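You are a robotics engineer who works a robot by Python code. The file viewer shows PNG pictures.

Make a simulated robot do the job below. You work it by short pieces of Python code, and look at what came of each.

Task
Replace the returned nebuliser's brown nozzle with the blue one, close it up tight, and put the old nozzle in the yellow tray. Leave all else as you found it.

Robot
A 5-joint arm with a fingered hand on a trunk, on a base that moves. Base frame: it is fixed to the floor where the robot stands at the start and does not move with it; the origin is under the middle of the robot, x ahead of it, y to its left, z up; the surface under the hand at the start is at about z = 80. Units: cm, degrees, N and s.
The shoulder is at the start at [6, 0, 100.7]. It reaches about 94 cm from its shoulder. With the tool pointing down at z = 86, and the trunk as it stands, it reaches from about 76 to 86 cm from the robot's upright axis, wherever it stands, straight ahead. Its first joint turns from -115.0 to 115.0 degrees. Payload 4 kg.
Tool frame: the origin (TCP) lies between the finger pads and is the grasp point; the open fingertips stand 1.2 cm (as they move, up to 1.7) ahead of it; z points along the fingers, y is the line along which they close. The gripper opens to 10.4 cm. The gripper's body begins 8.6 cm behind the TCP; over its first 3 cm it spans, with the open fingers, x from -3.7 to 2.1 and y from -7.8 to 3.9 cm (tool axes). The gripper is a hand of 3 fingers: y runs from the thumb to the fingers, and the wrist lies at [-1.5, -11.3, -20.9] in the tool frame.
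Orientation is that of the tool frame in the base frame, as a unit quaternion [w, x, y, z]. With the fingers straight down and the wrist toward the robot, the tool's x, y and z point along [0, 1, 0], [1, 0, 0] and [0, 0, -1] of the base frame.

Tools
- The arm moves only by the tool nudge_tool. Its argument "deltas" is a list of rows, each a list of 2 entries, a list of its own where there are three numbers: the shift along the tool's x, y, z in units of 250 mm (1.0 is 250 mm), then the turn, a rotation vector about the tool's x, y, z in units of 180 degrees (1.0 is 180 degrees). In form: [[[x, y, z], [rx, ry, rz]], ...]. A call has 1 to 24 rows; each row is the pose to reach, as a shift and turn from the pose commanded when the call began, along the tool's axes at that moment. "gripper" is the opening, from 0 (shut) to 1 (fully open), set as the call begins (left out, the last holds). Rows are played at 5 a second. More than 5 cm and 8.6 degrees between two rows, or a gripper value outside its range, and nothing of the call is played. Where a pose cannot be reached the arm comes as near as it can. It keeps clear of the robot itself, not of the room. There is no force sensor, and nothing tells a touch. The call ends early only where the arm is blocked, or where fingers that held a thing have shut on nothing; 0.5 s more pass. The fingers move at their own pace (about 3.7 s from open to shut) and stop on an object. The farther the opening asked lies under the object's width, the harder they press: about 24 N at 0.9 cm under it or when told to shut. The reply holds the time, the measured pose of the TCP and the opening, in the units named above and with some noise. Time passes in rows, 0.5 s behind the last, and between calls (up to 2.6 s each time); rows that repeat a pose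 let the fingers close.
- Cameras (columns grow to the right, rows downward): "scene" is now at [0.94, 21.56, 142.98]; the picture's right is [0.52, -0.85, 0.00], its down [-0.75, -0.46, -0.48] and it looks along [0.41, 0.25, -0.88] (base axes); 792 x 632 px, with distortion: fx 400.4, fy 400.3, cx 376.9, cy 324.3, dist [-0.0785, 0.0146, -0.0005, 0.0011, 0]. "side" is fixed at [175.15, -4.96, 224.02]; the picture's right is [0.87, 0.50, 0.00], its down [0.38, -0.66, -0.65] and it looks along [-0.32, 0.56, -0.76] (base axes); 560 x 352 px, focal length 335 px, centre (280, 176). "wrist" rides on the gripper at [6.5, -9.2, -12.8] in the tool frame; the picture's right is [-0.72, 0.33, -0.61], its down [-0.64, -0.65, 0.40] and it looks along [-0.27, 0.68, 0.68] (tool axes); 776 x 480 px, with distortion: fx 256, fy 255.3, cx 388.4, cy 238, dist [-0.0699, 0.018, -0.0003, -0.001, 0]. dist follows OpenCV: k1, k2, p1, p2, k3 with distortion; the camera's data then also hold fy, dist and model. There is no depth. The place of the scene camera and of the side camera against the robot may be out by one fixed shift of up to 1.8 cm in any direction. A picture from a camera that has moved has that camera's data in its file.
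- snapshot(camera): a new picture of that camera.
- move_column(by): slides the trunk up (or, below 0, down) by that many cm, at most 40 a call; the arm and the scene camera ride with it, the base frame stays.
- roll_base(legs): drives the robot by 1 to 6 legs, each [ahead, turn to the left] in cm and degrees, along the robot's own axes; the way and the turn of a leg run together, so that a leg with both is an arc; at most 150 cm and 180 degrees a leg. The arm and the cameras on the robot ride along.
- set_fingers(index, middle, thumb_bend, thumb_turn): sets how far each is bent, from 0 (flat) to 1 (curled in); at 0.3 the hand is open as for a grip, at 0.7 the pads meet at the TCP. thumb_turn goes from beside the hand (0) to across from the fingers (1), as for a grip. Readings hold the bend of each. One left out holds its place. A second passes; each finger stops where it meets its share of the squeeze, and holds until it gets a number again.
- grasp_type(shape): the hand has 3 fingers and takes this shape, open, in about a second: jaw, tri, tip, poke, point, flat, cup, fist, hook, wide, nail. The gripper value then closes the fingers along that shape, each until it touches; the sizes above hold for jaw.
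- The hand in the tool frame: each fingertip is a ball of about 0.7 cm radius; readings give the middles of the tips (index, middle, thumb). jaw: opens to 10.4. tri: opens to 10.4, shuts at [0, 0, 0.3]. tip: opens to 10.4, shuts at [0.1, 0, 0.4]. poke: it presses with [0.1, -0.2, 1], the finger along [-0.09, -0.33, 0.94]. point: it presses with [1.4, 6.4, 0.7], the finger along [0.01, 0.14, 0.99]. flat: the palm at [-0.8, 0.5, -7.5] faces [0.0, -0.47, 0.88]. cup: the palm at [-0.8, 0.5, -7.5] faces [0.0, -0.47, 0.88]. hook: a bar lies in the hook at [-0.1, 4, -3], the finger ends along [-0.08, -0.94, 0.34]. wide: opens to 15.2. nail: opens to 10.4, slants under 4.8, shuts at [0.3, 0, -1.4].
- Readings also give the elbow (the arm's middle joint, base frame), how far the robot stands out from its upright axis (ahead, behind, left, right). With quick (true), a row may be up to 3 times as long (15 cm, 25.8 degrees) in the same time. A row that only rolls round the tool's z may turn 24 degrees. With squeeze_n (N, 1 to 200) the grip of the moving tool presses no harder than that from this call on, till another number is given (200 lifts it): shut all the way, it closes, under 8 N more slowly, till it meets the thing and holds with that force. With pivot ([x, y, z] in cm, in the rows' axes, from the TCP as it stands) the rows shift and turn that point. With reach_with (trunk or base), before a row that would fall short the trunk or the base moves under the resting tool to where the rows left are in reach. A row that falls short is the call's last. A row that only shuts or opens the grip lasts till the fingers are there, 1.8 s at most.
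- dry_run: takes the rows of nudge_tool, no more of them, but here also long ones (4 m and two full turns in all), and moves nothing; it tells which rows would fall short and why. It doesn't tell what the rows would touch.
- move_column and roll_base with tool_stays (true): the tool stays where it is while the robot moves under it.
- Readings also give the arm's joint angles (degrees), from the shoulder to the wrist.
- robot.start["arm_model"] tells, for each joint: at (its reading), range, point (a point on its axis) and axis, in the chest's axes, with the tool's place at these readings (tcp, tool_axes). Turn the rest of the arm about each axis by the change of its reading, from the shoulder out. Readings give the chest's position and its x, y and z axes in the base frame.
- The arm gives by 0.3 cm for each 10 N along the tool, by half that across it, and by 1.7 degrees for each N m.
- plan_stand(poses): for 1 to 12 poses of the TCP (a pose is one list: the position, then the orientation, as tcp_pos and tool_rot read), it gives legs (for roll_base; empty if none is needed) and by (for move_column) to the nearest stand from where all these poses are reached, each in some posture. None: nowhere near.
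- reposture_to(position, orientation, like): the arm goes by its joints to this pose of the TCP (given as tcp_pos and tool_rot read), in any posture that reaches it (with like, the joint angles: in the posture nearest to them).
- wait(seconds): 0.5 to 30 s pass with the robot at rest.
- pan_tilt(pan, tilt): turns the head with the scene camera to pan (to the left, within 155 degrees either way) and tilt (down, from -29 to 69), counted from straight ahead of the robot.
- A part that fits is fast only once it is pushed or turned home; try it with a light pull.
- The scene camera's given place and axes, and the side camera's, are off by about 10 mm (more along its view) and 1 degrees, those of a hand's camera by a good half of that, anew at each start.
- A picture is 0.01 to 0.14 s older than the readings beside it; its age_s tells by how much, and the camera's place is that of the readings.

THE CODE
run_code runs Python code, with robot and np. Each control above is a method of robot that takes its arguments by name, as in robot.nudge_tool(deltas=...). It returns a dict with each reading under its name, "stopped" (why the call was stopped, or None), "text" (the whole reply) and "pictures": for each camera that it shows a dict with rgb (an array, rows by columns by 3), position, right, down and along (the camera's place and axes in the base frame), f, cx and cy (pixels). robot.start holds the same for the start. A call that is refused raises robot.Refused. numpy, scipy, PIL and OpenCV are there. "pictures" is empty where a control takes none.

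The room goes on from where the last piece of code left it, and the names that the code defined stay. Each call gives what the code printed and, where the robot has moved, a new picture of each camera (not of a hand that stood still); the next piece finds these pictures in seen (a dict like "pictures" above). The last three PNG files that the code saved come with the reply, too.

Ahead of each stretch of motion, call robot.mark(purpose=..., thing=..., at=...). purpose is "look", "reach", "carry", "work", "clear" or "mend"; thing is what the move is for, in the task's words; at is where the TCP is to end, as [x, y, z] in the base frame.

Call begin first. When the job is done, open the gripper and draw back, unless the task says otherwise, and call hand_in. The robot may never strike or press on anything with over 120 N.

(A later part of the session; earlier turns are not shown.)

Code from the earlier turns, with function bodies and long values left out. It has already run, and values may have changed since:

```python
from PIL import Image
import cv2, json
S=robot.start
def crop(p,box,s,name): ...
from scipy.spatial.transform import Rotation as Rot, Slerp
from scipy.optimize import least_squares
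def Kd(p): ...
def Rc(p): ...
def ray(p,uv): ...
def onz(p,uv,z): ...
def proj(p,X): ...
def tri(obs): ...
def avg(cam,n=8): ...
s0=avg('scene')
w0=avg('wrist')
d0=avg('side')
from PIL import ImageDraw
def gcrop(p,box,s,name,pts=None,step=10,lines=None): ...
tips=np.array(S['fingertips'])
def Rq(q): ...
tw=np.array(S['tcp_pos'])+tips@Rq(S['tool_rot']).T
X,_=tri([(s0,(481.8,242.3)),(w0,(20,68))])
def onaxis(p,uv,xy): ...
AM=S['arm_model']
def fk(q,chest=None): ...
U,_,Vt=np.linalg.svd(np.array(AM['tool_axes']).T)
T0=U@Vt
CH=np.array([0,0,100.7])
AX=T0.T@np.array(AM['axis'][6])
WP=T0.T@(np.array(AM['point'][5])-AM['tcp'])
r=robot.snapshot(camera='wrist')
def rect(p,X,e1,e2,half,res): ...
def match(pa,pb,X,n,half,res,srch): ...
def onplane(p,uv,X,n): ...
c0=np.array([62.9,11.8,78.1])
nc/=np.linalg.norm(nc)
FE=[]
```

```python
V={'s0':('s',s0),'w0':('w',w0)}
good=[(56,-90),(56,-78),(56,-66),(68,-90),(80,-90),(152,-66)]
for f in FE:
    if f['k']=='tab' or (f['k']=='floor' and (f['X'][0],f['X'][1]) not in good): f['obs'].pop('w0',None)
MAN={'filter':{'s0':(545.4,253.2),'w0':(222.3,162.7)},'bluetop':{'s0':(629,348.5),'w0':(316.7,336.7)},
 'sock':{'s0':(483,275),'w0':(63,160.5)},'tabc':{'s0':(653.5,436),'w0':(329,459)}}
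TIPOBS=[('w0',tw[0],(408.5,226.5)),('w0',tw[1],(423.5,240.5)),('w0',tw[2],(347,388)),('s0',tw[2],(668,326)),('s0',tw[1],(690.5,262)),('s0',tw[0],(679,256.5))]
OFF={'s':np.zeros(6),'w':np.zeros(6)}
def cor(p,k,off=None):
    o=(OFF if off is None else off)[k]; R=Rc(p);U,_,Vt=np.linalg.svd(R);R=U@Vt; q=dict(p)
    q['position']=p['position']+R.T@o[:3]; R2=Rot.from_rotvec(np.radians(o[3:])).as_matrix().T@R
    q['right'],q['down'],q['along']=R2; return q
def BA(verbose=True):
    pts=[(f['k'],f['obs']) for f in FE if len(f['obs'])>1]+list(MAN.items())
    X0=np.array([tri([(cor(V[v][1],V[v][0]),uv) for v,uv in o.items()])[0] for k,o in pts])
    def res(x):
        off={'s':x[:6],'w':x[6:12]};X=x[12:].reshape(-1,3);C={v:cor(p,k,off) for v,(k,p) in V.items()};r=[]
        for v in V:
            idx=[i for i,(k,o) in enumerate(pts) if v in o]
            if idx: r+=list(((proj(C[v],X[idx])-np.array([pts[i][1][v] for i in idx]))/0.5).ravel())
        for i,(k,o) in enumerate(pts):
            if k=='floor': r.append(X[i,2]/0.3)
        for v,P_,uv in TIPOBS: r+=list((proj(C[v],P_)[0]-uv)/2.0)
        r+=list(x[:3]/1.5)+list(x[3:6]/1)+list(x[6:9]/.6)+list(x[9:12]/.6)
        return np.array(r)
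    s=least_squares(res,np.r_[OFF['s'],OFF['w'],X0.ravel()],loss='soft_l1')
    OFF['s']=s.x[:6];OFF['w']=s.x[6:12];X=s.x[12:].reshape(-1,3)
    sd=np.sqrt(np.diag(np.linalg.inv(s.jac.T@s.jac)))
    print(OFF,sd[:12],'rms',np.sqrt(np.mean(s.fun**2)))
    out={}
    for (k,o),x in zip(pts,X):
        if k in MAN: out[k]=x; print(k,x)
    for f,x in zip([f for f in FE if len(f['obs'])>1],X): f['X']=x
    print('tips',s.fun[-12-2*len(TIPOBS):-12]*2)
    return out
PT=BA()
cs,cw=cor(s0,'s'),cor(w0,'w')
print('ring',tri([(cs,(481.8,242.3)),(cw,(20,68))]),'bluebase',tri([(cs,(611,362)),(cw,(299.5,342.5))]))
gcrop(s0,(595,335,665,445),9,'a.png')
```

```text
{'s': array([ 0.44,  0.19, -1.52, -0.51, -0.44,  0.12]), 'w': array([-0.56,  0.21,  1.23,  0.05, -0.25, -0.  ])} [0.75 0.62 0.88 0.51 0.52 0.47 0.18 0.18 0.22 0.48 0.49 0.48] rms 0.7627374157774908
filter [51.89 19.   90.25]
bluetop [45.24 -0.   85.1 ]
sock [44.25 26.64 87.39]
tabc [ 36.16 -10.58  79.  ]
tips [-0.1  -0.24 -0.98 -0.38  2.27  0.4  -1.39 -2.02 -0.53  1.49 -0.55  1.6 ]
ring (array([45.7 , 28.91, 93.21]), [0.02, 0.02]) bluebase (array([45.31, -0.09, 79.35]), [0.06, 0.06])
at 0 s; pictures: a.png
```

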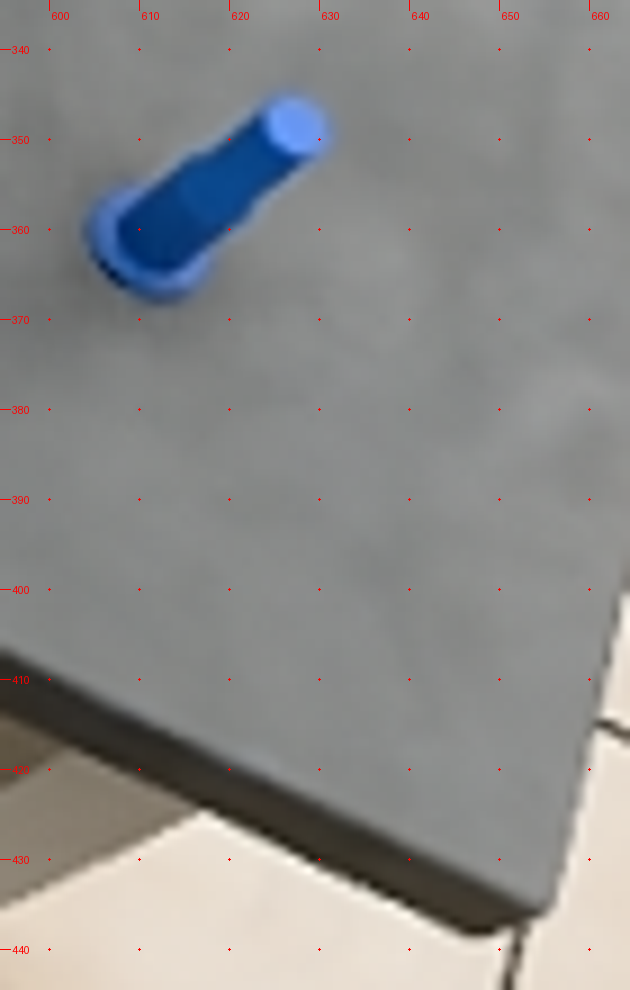

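```python
def circ(xy,z,r,n=48):
    t=np.linspace(0,2*np.pi,n);return np.c_[xy[0]+r*np.cos(t),xy[1]+r*np.sin(t),np.full(n,z)]
N=np.array([45.55,28.85])
for n,uv in [('top',(493.7,208)),('mp base',(486,232)),('flange',(476.5,258))]: print(n,onaxis(cs,uv,N))
prof=[(88.6,1.9),(89.3,1.2),(92.0,2.35),(93.25,2.35),(95.2,2.1),(95.9,1.3),(100.8,1.05)]
gcrop(s0,(450,190,530,290),10,'a.png',lines=[proj(cs,circ(N,*p)) for p in prof])
gcrop(w0,(0,0,140,200),6,'b.png',lines=[proj(cw,circ(N,*p)) for p in prof])
# thumb shape in the tool frame
R0=Rq(S['tool_rot']);p0=np.array(S['tcp_pos'])
for n,a,b in [('IP',(679.5,312),(379,372)),('MCP',(697,289),(440,336)),('mid',(708,270),(490,280))]:
    X,e=tri([(cs,a),(cw,b)]);print(n,R0.T@(X-p0),e,np.linalg.norm(X-cw['position']))
```

```text
top [ 45.56  28.81 101.13]
mp base [45.56 28.77 95.91]
flange [45.54 28.89 89.21]
IP [-0.13 -5.15 -1.71] [0.09, 0.09] 12.514066638485534
MCP [ 0.17 -4.07 -5.16] [0.01, 0.01] 10.18359224212348
mid [ 0.49 -2.62 -7.25] [0.18, 0.18] 9.59077849787538
at 0 s; pictures: a.png, b.png
```

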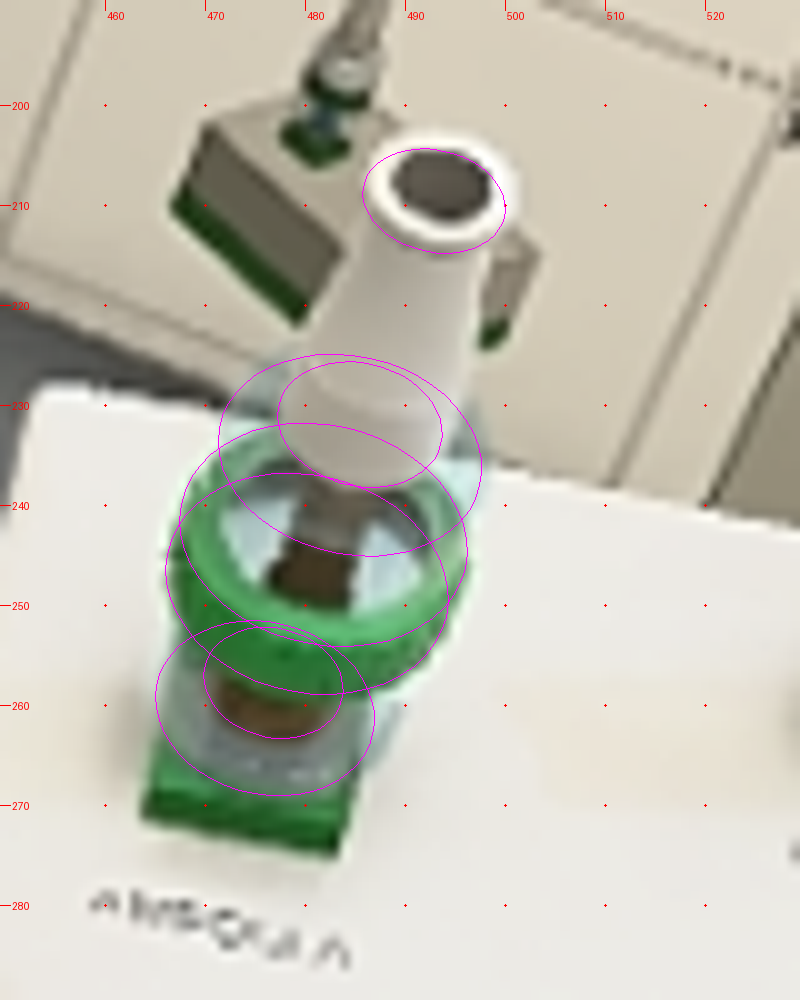

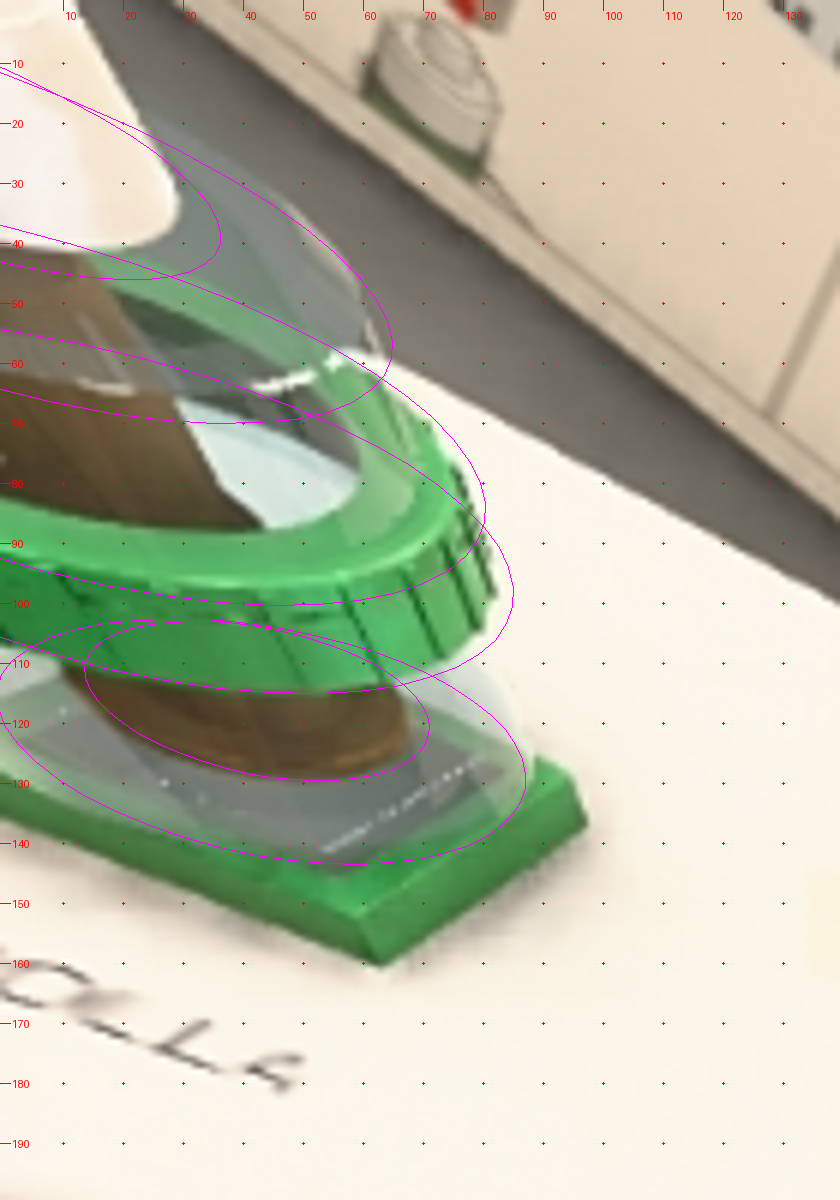

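```python
SH=np.array([6.0,0.0])
def Rz(a): return Rot.from_euler('z',a,degrees=True).as_matrix()
def triad(a,b):
    a=a/np.linalg.norm(a);c=np.cross(a,b);c/=np.linalg.norm(c);return np.c_[a,c,np.cross(a,c)]
def pose(c,th=0,be=0,G=(0,0,0),L=(0,1,0)):
    c=np.array(c,float);G=np.array(G,float);L=np.array(L,float);L/=np.linalg.norm(L)
    t,b=np.radians([th,be]);y=np.array([np.cos(b)*np.cos(t),np.cos(b)*np.sin(t),-np.sin(b)])
    A,B=y[0],-y[2];p=np.arctan2(B,A)+np.arccos((L@AX)/np.linalg.norm(AX)/np.hypot(A,B))
    R=triad(y,np.array([np.cos(p),0,-np.sin(p)]))@triad(L,AX).T
    off=(R@(G-WP))[1];d=c[:2]-SH
    psi=np.degrees(np.arctan2(d[1],d[0])-np.arcsin(off/np.linalg.norm(d)))
    R=Rz(psi)@R;return c-R@G,R
CMD=[np.array([44.48,2.28,102.0]),Rot.from_matrix([R0,fk(S['joint angles'])[1]]).mean().as_matrix()]
LOG=[S]
def rows(ps):
    p,R=CMD;return [[list(map(float,R.T@(q-p)/25)),list(map(float,Rot.from_matrix(R.T@Q).as_rotvec()/np.pi))] for q,Q in ps]
def steps(ps):
    a=[tuple(CMD)]+list(ps)
    return max(np.linalg.norm(a[i+1][0]-a[i][0]) for i in range(len(ps))),max(np.degrees(Rot.from_matrix(a[i][1].T@a[i+1][1]).magnitude()) for i in range(len(ps)))
def rep(r):
    e=np.array(r['tcp_pos'])-CMD[0];er=np.degrees(Rot.from_matrix(Rq(r['tool_rot'])@CMD[1].T).as_rotvec())
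    print('t',r['clock'],'stop',r['stopped'],'tcp',r['tcp_pos'],'err',e,er,'open',r['opening'],'bend',r['bend'],'tips',r['fingertips'],'chest',r['chest position'])
def play(ps,**kw):
    r=robot.nudge_tool(deltas=rows(ps),**kw);CMD[0],CMD[1]=ps[-1];LOG.append(r);r['cmd']=tuple(CMD);rep(r)
    if r['stopped']: print(r['text'])
    return r
from scipy.interpolate import PchipInterpolator
def ease(n):
    s=np.arange(1,n+1)/n;return 0.5-0.5*np.cos(np.pi*s)
def path(W,n,G=(0,0,0),L=(0,1,0)):
    W=np.array(W,float);d=np.r_[0,np.cumsum(np.linalg.norm(np.diff(W,axis=0)*[1,1,1,.4,.4],axis=1))]
    return [pose(w[:3],w[3],w[4],G,L) for w in PchipInterpolator(d/d[-1],W)(ease(n))]
print(pose(CMD[0])[1],np.degrees(Rot.from_matrix(pose(CMD[0])[1]@CMD[1].T).as_rotvec()))
G1=np.array([0.3,0,0.85]);L1=np.array([0.6,5.6,0.1])
pg,Rg=pose([*N,94.5],-35,0,G1,L1);print(pg,Rg)
pre=np.array([*N,94.5])-9*Rg[:,2];print(pre)
def par(p,R,G,L):
    y=R@(np.array(L,float)/np.linalg.norm(L));w=p+R@WP;psi=np.arctan2(w[1]-SH[1],w[0]-SH[0])
    return np.r_[p+R@np.array(G,float),np.degrees(np.arctan2(y[1],y[0])-psi),-np.degrees(np.arcsin(y[2]))]
ps=path([par(*CMD,G1,L1),[*pre,-35,0]],12,G1,L1);print(par(*CMD,G1,L1),steps(ps))
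print(robot.dry_run(deltas=rows(ps+[pose([*N,94.5],t,0,G1,L1) for t in(-35,-20,0,20,35,40)]))['text'])
```

```text
[[-0.02  1.    0.  ]
 [ 1.    0.02 -0.  ]
 [-0.    0.   -1.  ]] [-0.48  0.03  0.85]
[45.45 28.1  94.99] [[ 0.16  0.99  0.06]
 [ 0.78 -0.16  0.61]
 [ 0.61 -0.05 -0.79]]
[ 45.01  23.4  101.64]
[ 44.48   2.59 101.15   5.29   0.93] (np.float64(2.638943283929797), np.float64(5.095339953566913))
every row is in reach
fingertips at the last pose, as now bent (base frame): [[46.6, 34.5, 95.2], [47.9, 34.2, 96.1], [43.7, 23.2, 94.7]]
at 0 s; pictures: scene, wrist, side
```

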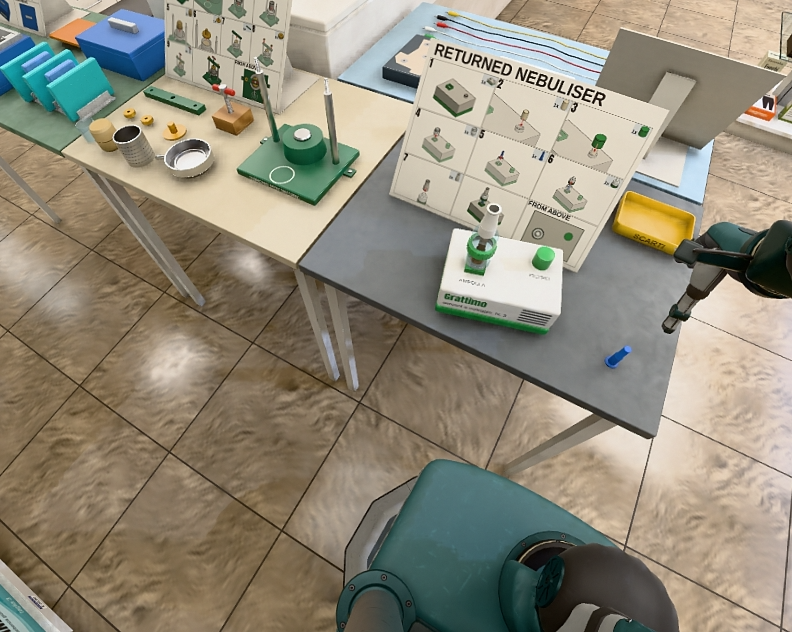

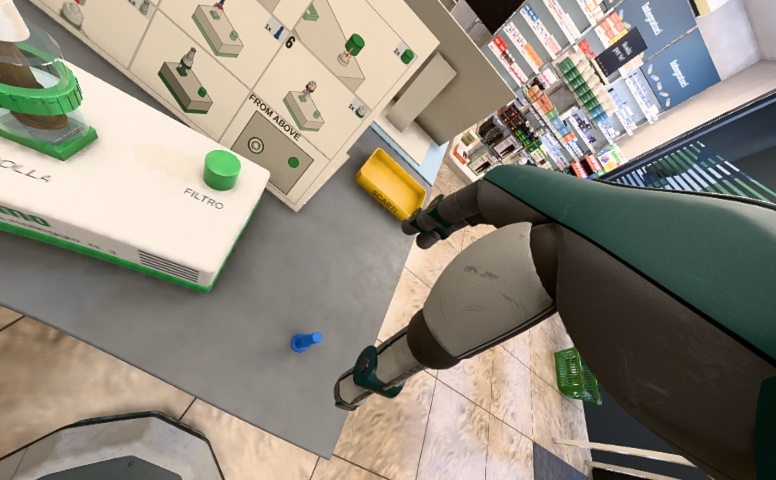

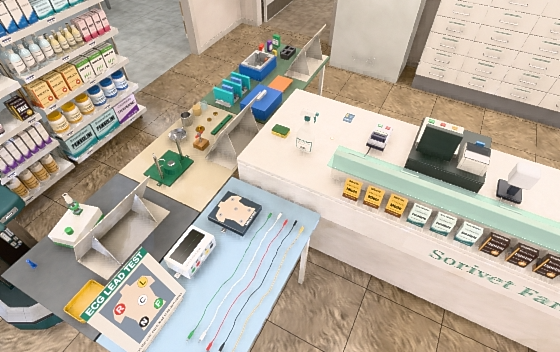

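```python
p_,R_=pose([*N,94.5],40,0,G1,L1);print(p_+tips@R_.T)
TH0=-30
pg,Rg=pose([*N,94.5],TH0,0,G1,L1)
pre=np.array([*N,94.5])-9*Rg[:,2]
ps=path([par(*CMD,G1,L1),[*pre,TH0,0]],11,G1,L1);print(steps(ps))
robot.mark(purpose='reach',thing="nebuliser's top",at=[float(v) for v in pg])
r=play(ps,gripper=0.62)
w1=avg('wrist');s1=avg('scene')
```

```text
[[46.61 34.56 95.18]
 [48.05 34.21 96.05]
 [43.78 23.16 94.72]]
(np.float64(3.0249362553813315), np.float64(4.487562323140364))
t 2.6 stop None tcp [45.4, 23.48, 102.73] err [ 0.   -0.01 -0.04] [-0.05  0.15  0.12] open 6.52 bend [0.45, 0.45, 0.45, 0.99] tips [[0.51, 3.86, 0.43], [-1.04, 3.93, 0.45], [0.01, -4.03, 0.32]] chest [-0.04, 0.09, 100.58]
at 3 s; pictures: scene, wrist, side
```

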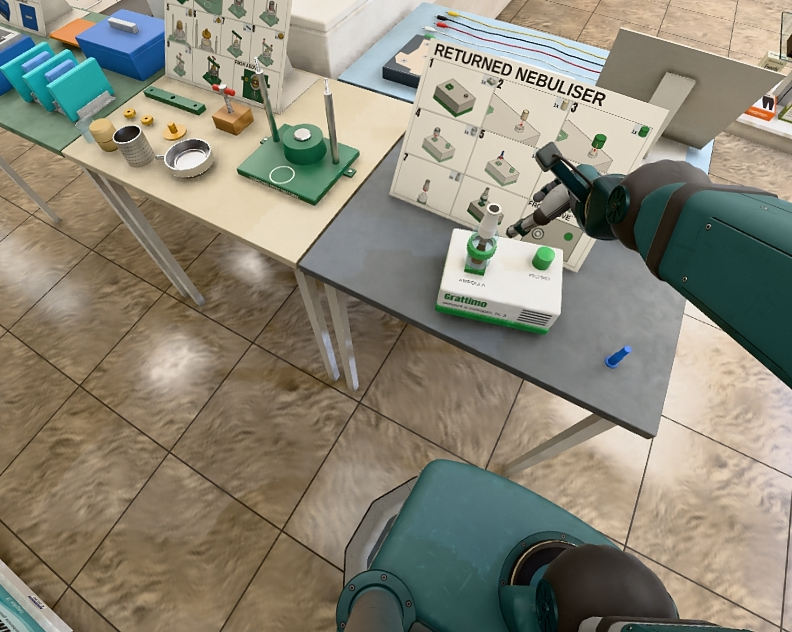

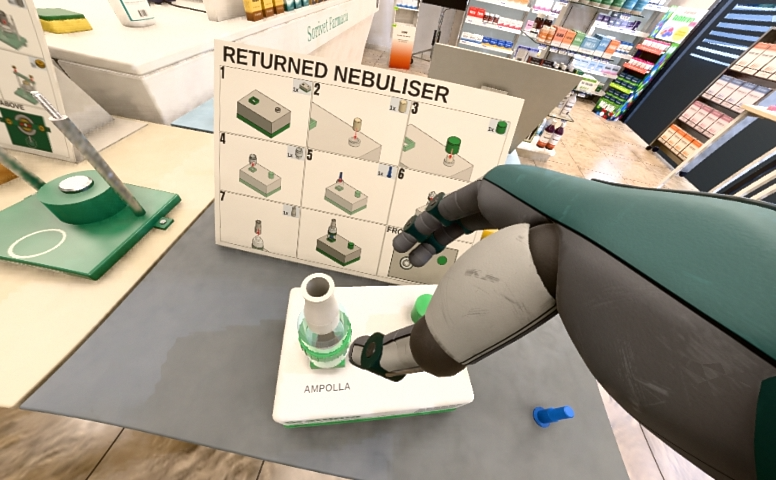

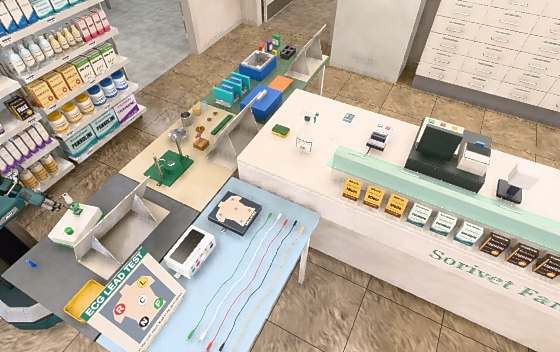

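```python
V['w1']=('w',w1);V['s1']=('s',s1)
def addview(v,thr=0.8):
    k,p=V[v];c=cor(p,k);cs=cor(s0,'s')
    for f in FE:
        if f['k'] in('floor','tab') and len(f['obs'])<2: continue
        X=onplane(cs,f['obs']['s0'],f['X'],f['n'])
        m=match(cs,c,X,f['n'],*f['a'])
        if m and m[1]>thr:
            e=m[0]-proj(c,X)[0]
            if np.linalg.norm(e)<8: f['obs'][v]=m[0];print(f['k'],m[0],round(float(m[1]),2),e)
addview('w1')
def tipsw(r): return r['cmd'][0]+np.array(r['fingertips'])@r['cmd'][1].T
tw1=tipsw(r)
c1=cor(w1,'w')
prof=[(88.6,1.9),(92.0,2.33),(93.35,2.33),(95.4,2.1),(101.1,1.05)]
gcrop(w1,(265,220,445,410),6,'a.png',lines=[proj(c1,circ(N,*p)) for p in prof[1::3]],pts=proj(c1,tw1))
gcrop(w1,(515,390,595,440),10,'b.png',pts=proj(c1,[PT['bluetop'],[45.31,-.09,79.35]]))
gcrop(s1,(470,130,630,270),7,'c.png',pts=proj(cor(s1,'s'),tw1))
for rr,w in((S,w0),(r,w1)):
    R=Rq(rr['tool_rot']);print(R.T@(w['position']-rr['tcp_pos']),(Rc(w)@R).round(3).tolist())
print(s1['position'],s1['along'])
```

```text
card [455.23 149.63] 0.99 [5.13 2.18]
card [502.8  127.79] 0.96 [5.16 2.35]
card [345.79 195.51] 0.98 [4.68 1.78]
card [383.57 171.58] 0.98 [4.76 1.96]
card [449.03 174.12] 0.9 [4.12 1.65]
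card [412.91 158.91] 0.98 [5.08 2.07]
card [259.16 236.23] 0.98 [1.55 2.22]
card [292.15 212.98] 0.97 [3.26 1.78]
box [327.77 389.22] 0.86 [4.24 0.75]
floor [531.43 256.43] 0.8 [-0.22 -3.8 ]
[  6.37  -9.22 -13.09] [[-0.72, 0.33, -0.611], [-0.641, -0.653, 0.404], [-0.266, 0.682, 0.681]]
[  6.52  -9.24 -13.06] [[-0.72, 0.324, -0.614], [-0.639, -0.654, 0.405], [-0.27, 0.684, 0.678]]
[  0.94  21.56 142.98] [ 0.41  0.25 -0.88]
at 3 s; pictures: a.png, b.png, c.png
```

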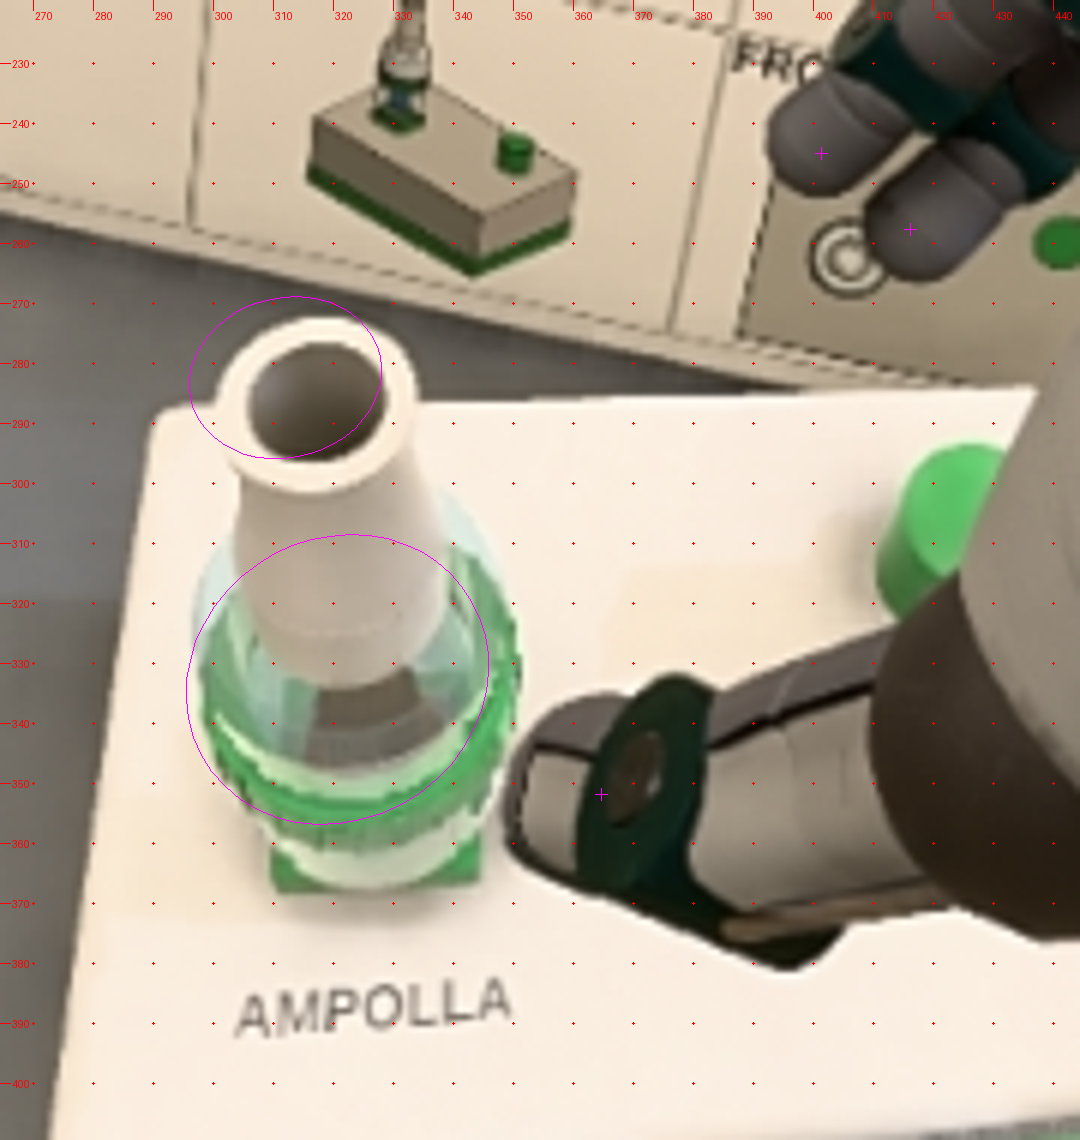

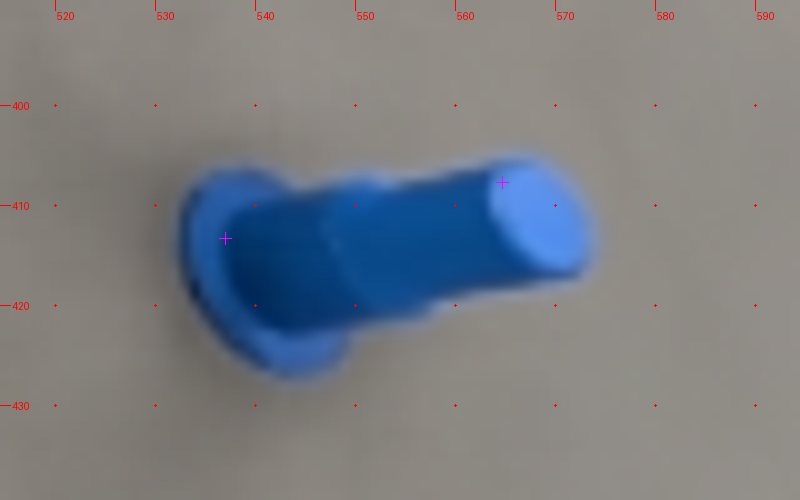

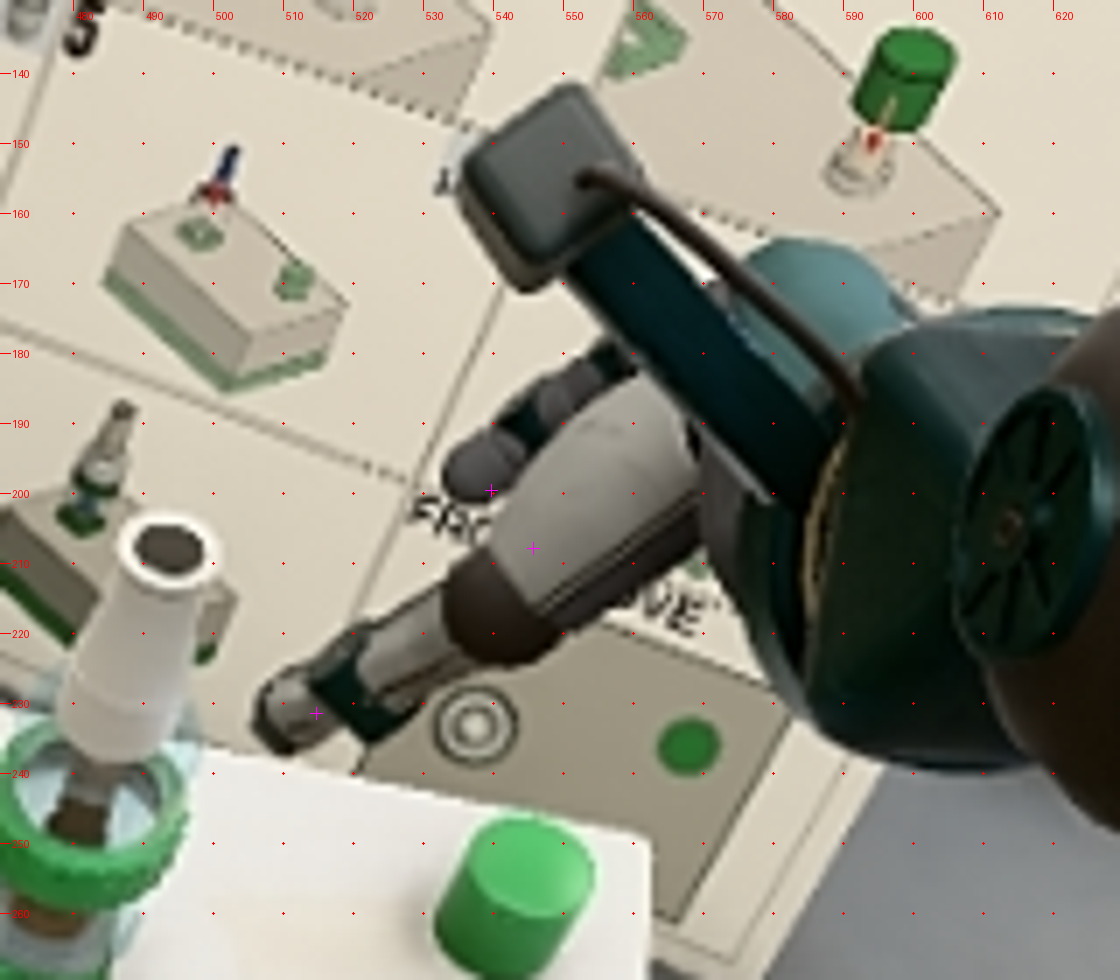

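```python
for f in FE:
    if f['k']=='floor': f['obs'].pop('w1',None)
MAN['bluetop']={'s0':(627.3,348.3),'w0':(316.7,336.7),'w1':(568.5,411)}
MAN['blueflange']={'s0':(611.3,361),'w0':(300,342.3),'w1':(541.3,416.6)}
MAN['sock']['w1']=(344.5,366.2)
MAN['sockL']={'s0':(463.5,271.3),'w1':(310.7,368.3)}
MAN['mp']={'s0':(493.7,208),'w1':(317.3,286.6)}
MAN['tabL']={'s0':(299,265),'w1':(21,407)}
TIPOBS+=[('w1',tw1[0],(401,243.5)),('w1',tw1[1],(417,257.5)),('w1',tw1[2],(362,351)),('s1',tw1[0],(537.3,196.3)),('s1',tw1[2],(511.5,231))]
PT=BA()
cs,cw,c1=cor(s0,'s'),cor(w0,'w'),cor(w1,'w')
print('ring',tri([(cs,(481.8,242.3)),(cw,(20,67))]))
N=PT['mp'][:2].copy();dz=PT['mp'][2]-101.1
pr=[(z+dz,r_) for z,r_ in prof]
gcrop(w1,(280,260,380,380),9,'a.png',lines=[proj(c1,circ(N,*p)) for p in pr])
gcrop(w0,(0,0,140,200),6,'b.png',lines=[proj(cw,circ(N,*p)) for p in pr])
gcrop(s0,(450,190,530,290),10,'c.png',lines=[proj(cs,circ(N,*p)) for p in pr])
```

```text
{'s': array([ 1.53, -0.68, -0.77, -1.15, -0.81,  0.43]), 'w': array([-0.37,  0.16,  1.32, -0.33, -0.86, -0.21])} [0.22 0.31 0.25 0.28 0.24 0.13 0.07 0.09 0.16 0.24 0.2  0.14] rms 0.7192688303125515
filter [51.3  18.68 90.79]
bluetop [44.88  0.16 85.6 ]
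sock [43.81 26.09 88.13]
tabc [ 35.94 -10.22  79.77]
blueflange [44.83  0.15 80.32]
sockL [42.85 29.31 88.04]
mp [ 44.81  28.12 101.93]
tabL [33.77 59.41 79.47]
tips [ 0.32 -1.28 -0.44 -1.31  0.24  0.03 -1.99 -0.77  0.02  0.69 -0.26  0.72  0.53  0.68 -0.49 -0.54  1.24  0.52 -0.35  1.64 -0.35  0.05]
ring (array([45.31, 28.33, 93.78]), [0.03, 0.03])
at 3 s; pictures: a.png, b.png, c.png
```

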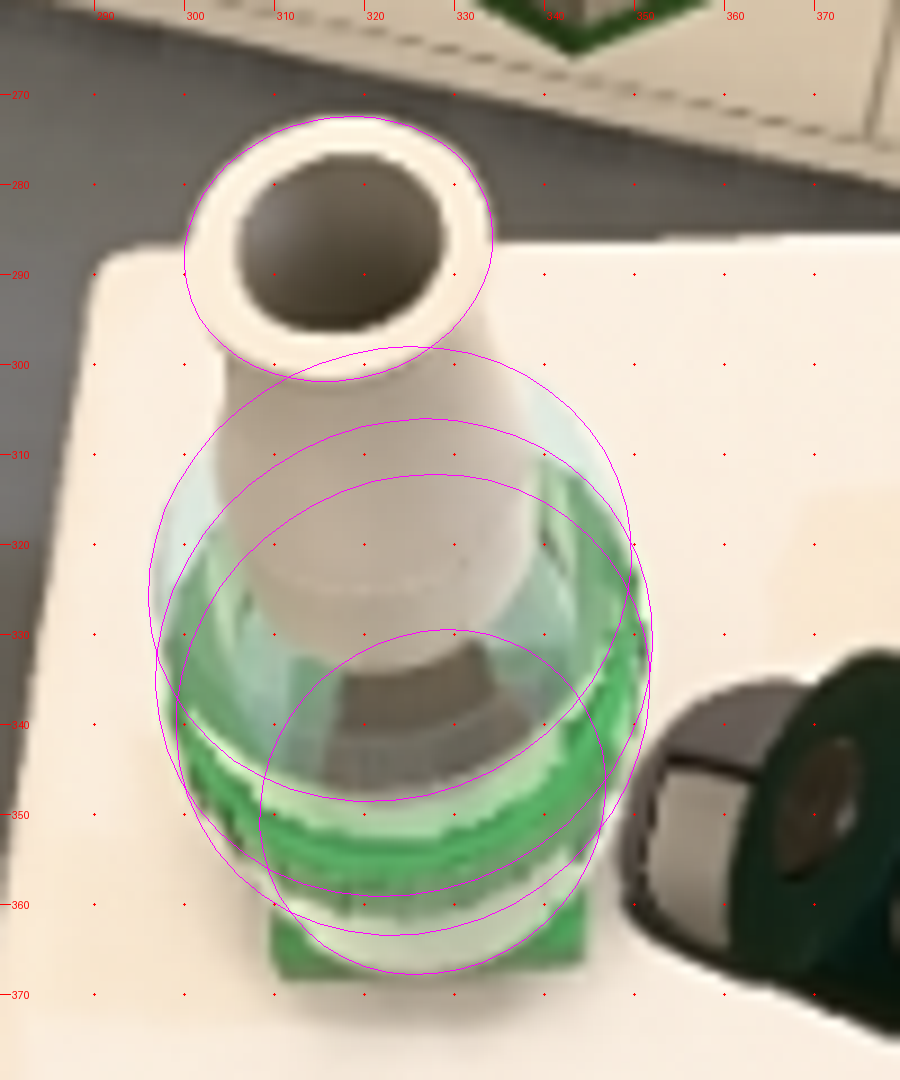

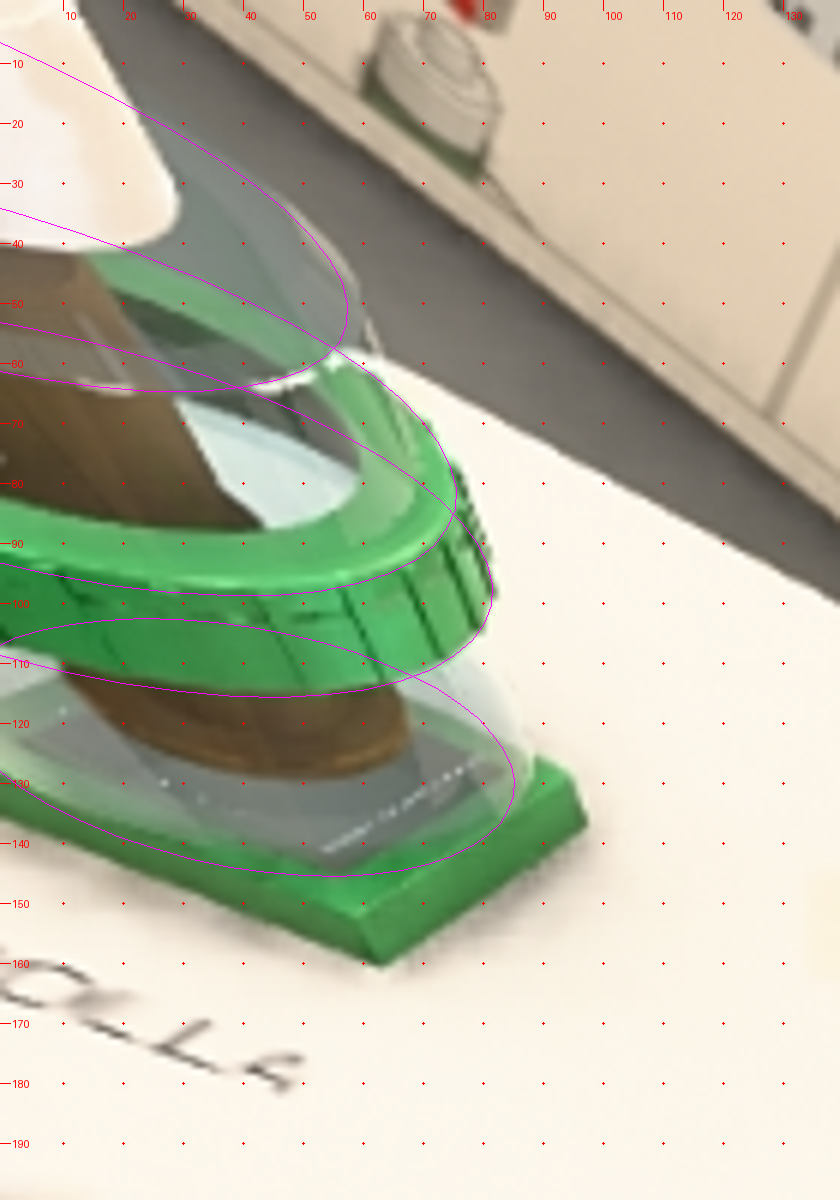

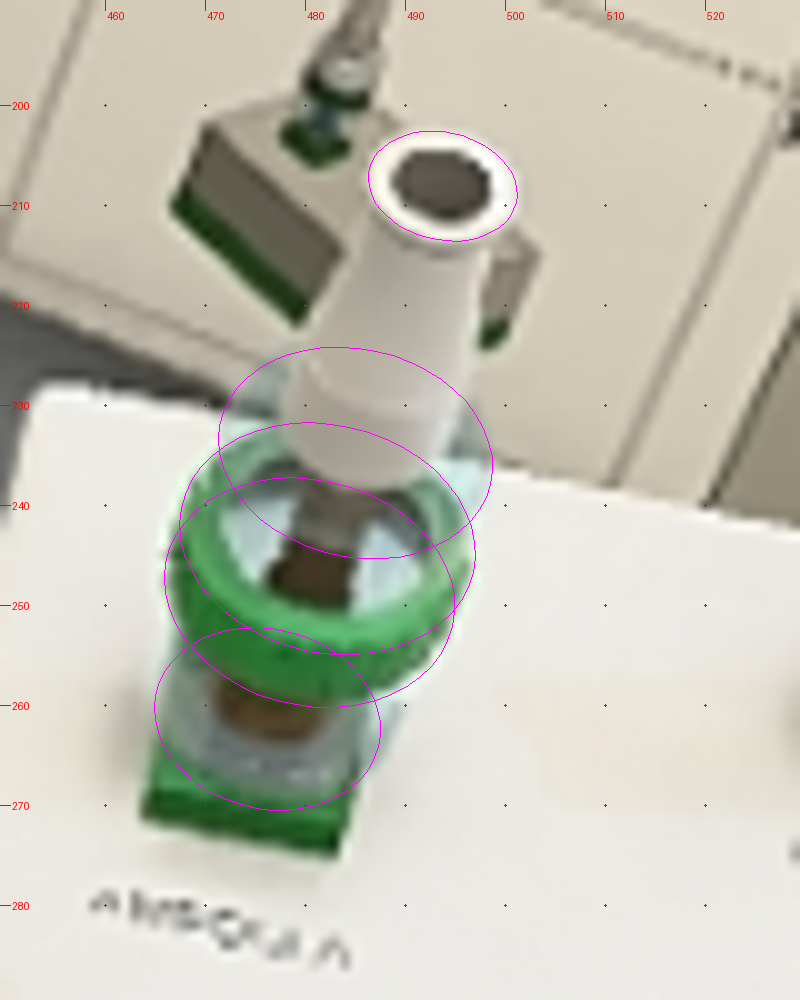

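```python
N=np.array([44.9,28.15]);G1=np.array([0.28,-0.05,0.36]);L1=np.array([0.55,5.55,0.08]);BE=-2;ZG=95.05
pg,Rg=pose([*N,ZG],TH0,BE,G1,L1)
ps=path([par(*CMD,G1,L1),[*(np.array([*N,ZG])-4*Rg[:,2]),TH0,BE],[*N,ZG,TH0,BE]],7,G1,L1);print(steps(ps))
robot.mark(purpose='reach',thing="nebuliser's top",at=[float(v) for v in pg])
r=play(ps)
w2=avg('wrist');s2=avg('scene');V['w2']=('w',w2);V['s2']=('s',s2);addview('w2')
c2=cor(w2,'w');tw2=tipsw(r)
pr=[(92.8,2.25),(94.1,2.25),(95.8,2.05),(101.93,1.05)]
gcrop(w2,(300,190,500,390),6,'a.png',lines=[proj(c2,circ(N,*p)) for p in pr],pts=proj(c2,tw2))
gcrop(s2,(440,150,580,290),8,'b.png',pts=proj(cor(s2,'s'),tw2))
```

```text
(np.float64(1.9248033761459642), np.float64(1.4660371141873796))
t 4.5 stop None tcp [44.81, 27.71, 95.26] err [-0.11 -0.01  0.05] [-0.07  0.2   0.02] open 6.52 bend [0.45, 0.45, 0.45, 0.99] tips [[0.51, 3.86, 0.43], [-1.04, 3.93, 0.45], [0.01, -4.03, 0.32]] chest [-0.05, 0.09, 100.58]
card [525.98 112.91] 0.99 [-1.61 -0.56]
card [584.96  88.16] 0.95 [-2.38 -0.68]
card [393.83 162.28] 0.98 [-0.56 -0.89]
card [440.  135.6] 0.97 [-1.08 -0.92]
card [516.97 142.06] 0.97 [-0.95 -1.56]
card [475.68 121.69] 0.96 [-1.13 -0.75]
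card [291.45 206.24] 0.98 [-0.34 -1.19]
card [330.82 180.64] 0.98 [-0.55 -1.31]
at 4 s; pictures: scene, wrist, side, a.png, b.png
```

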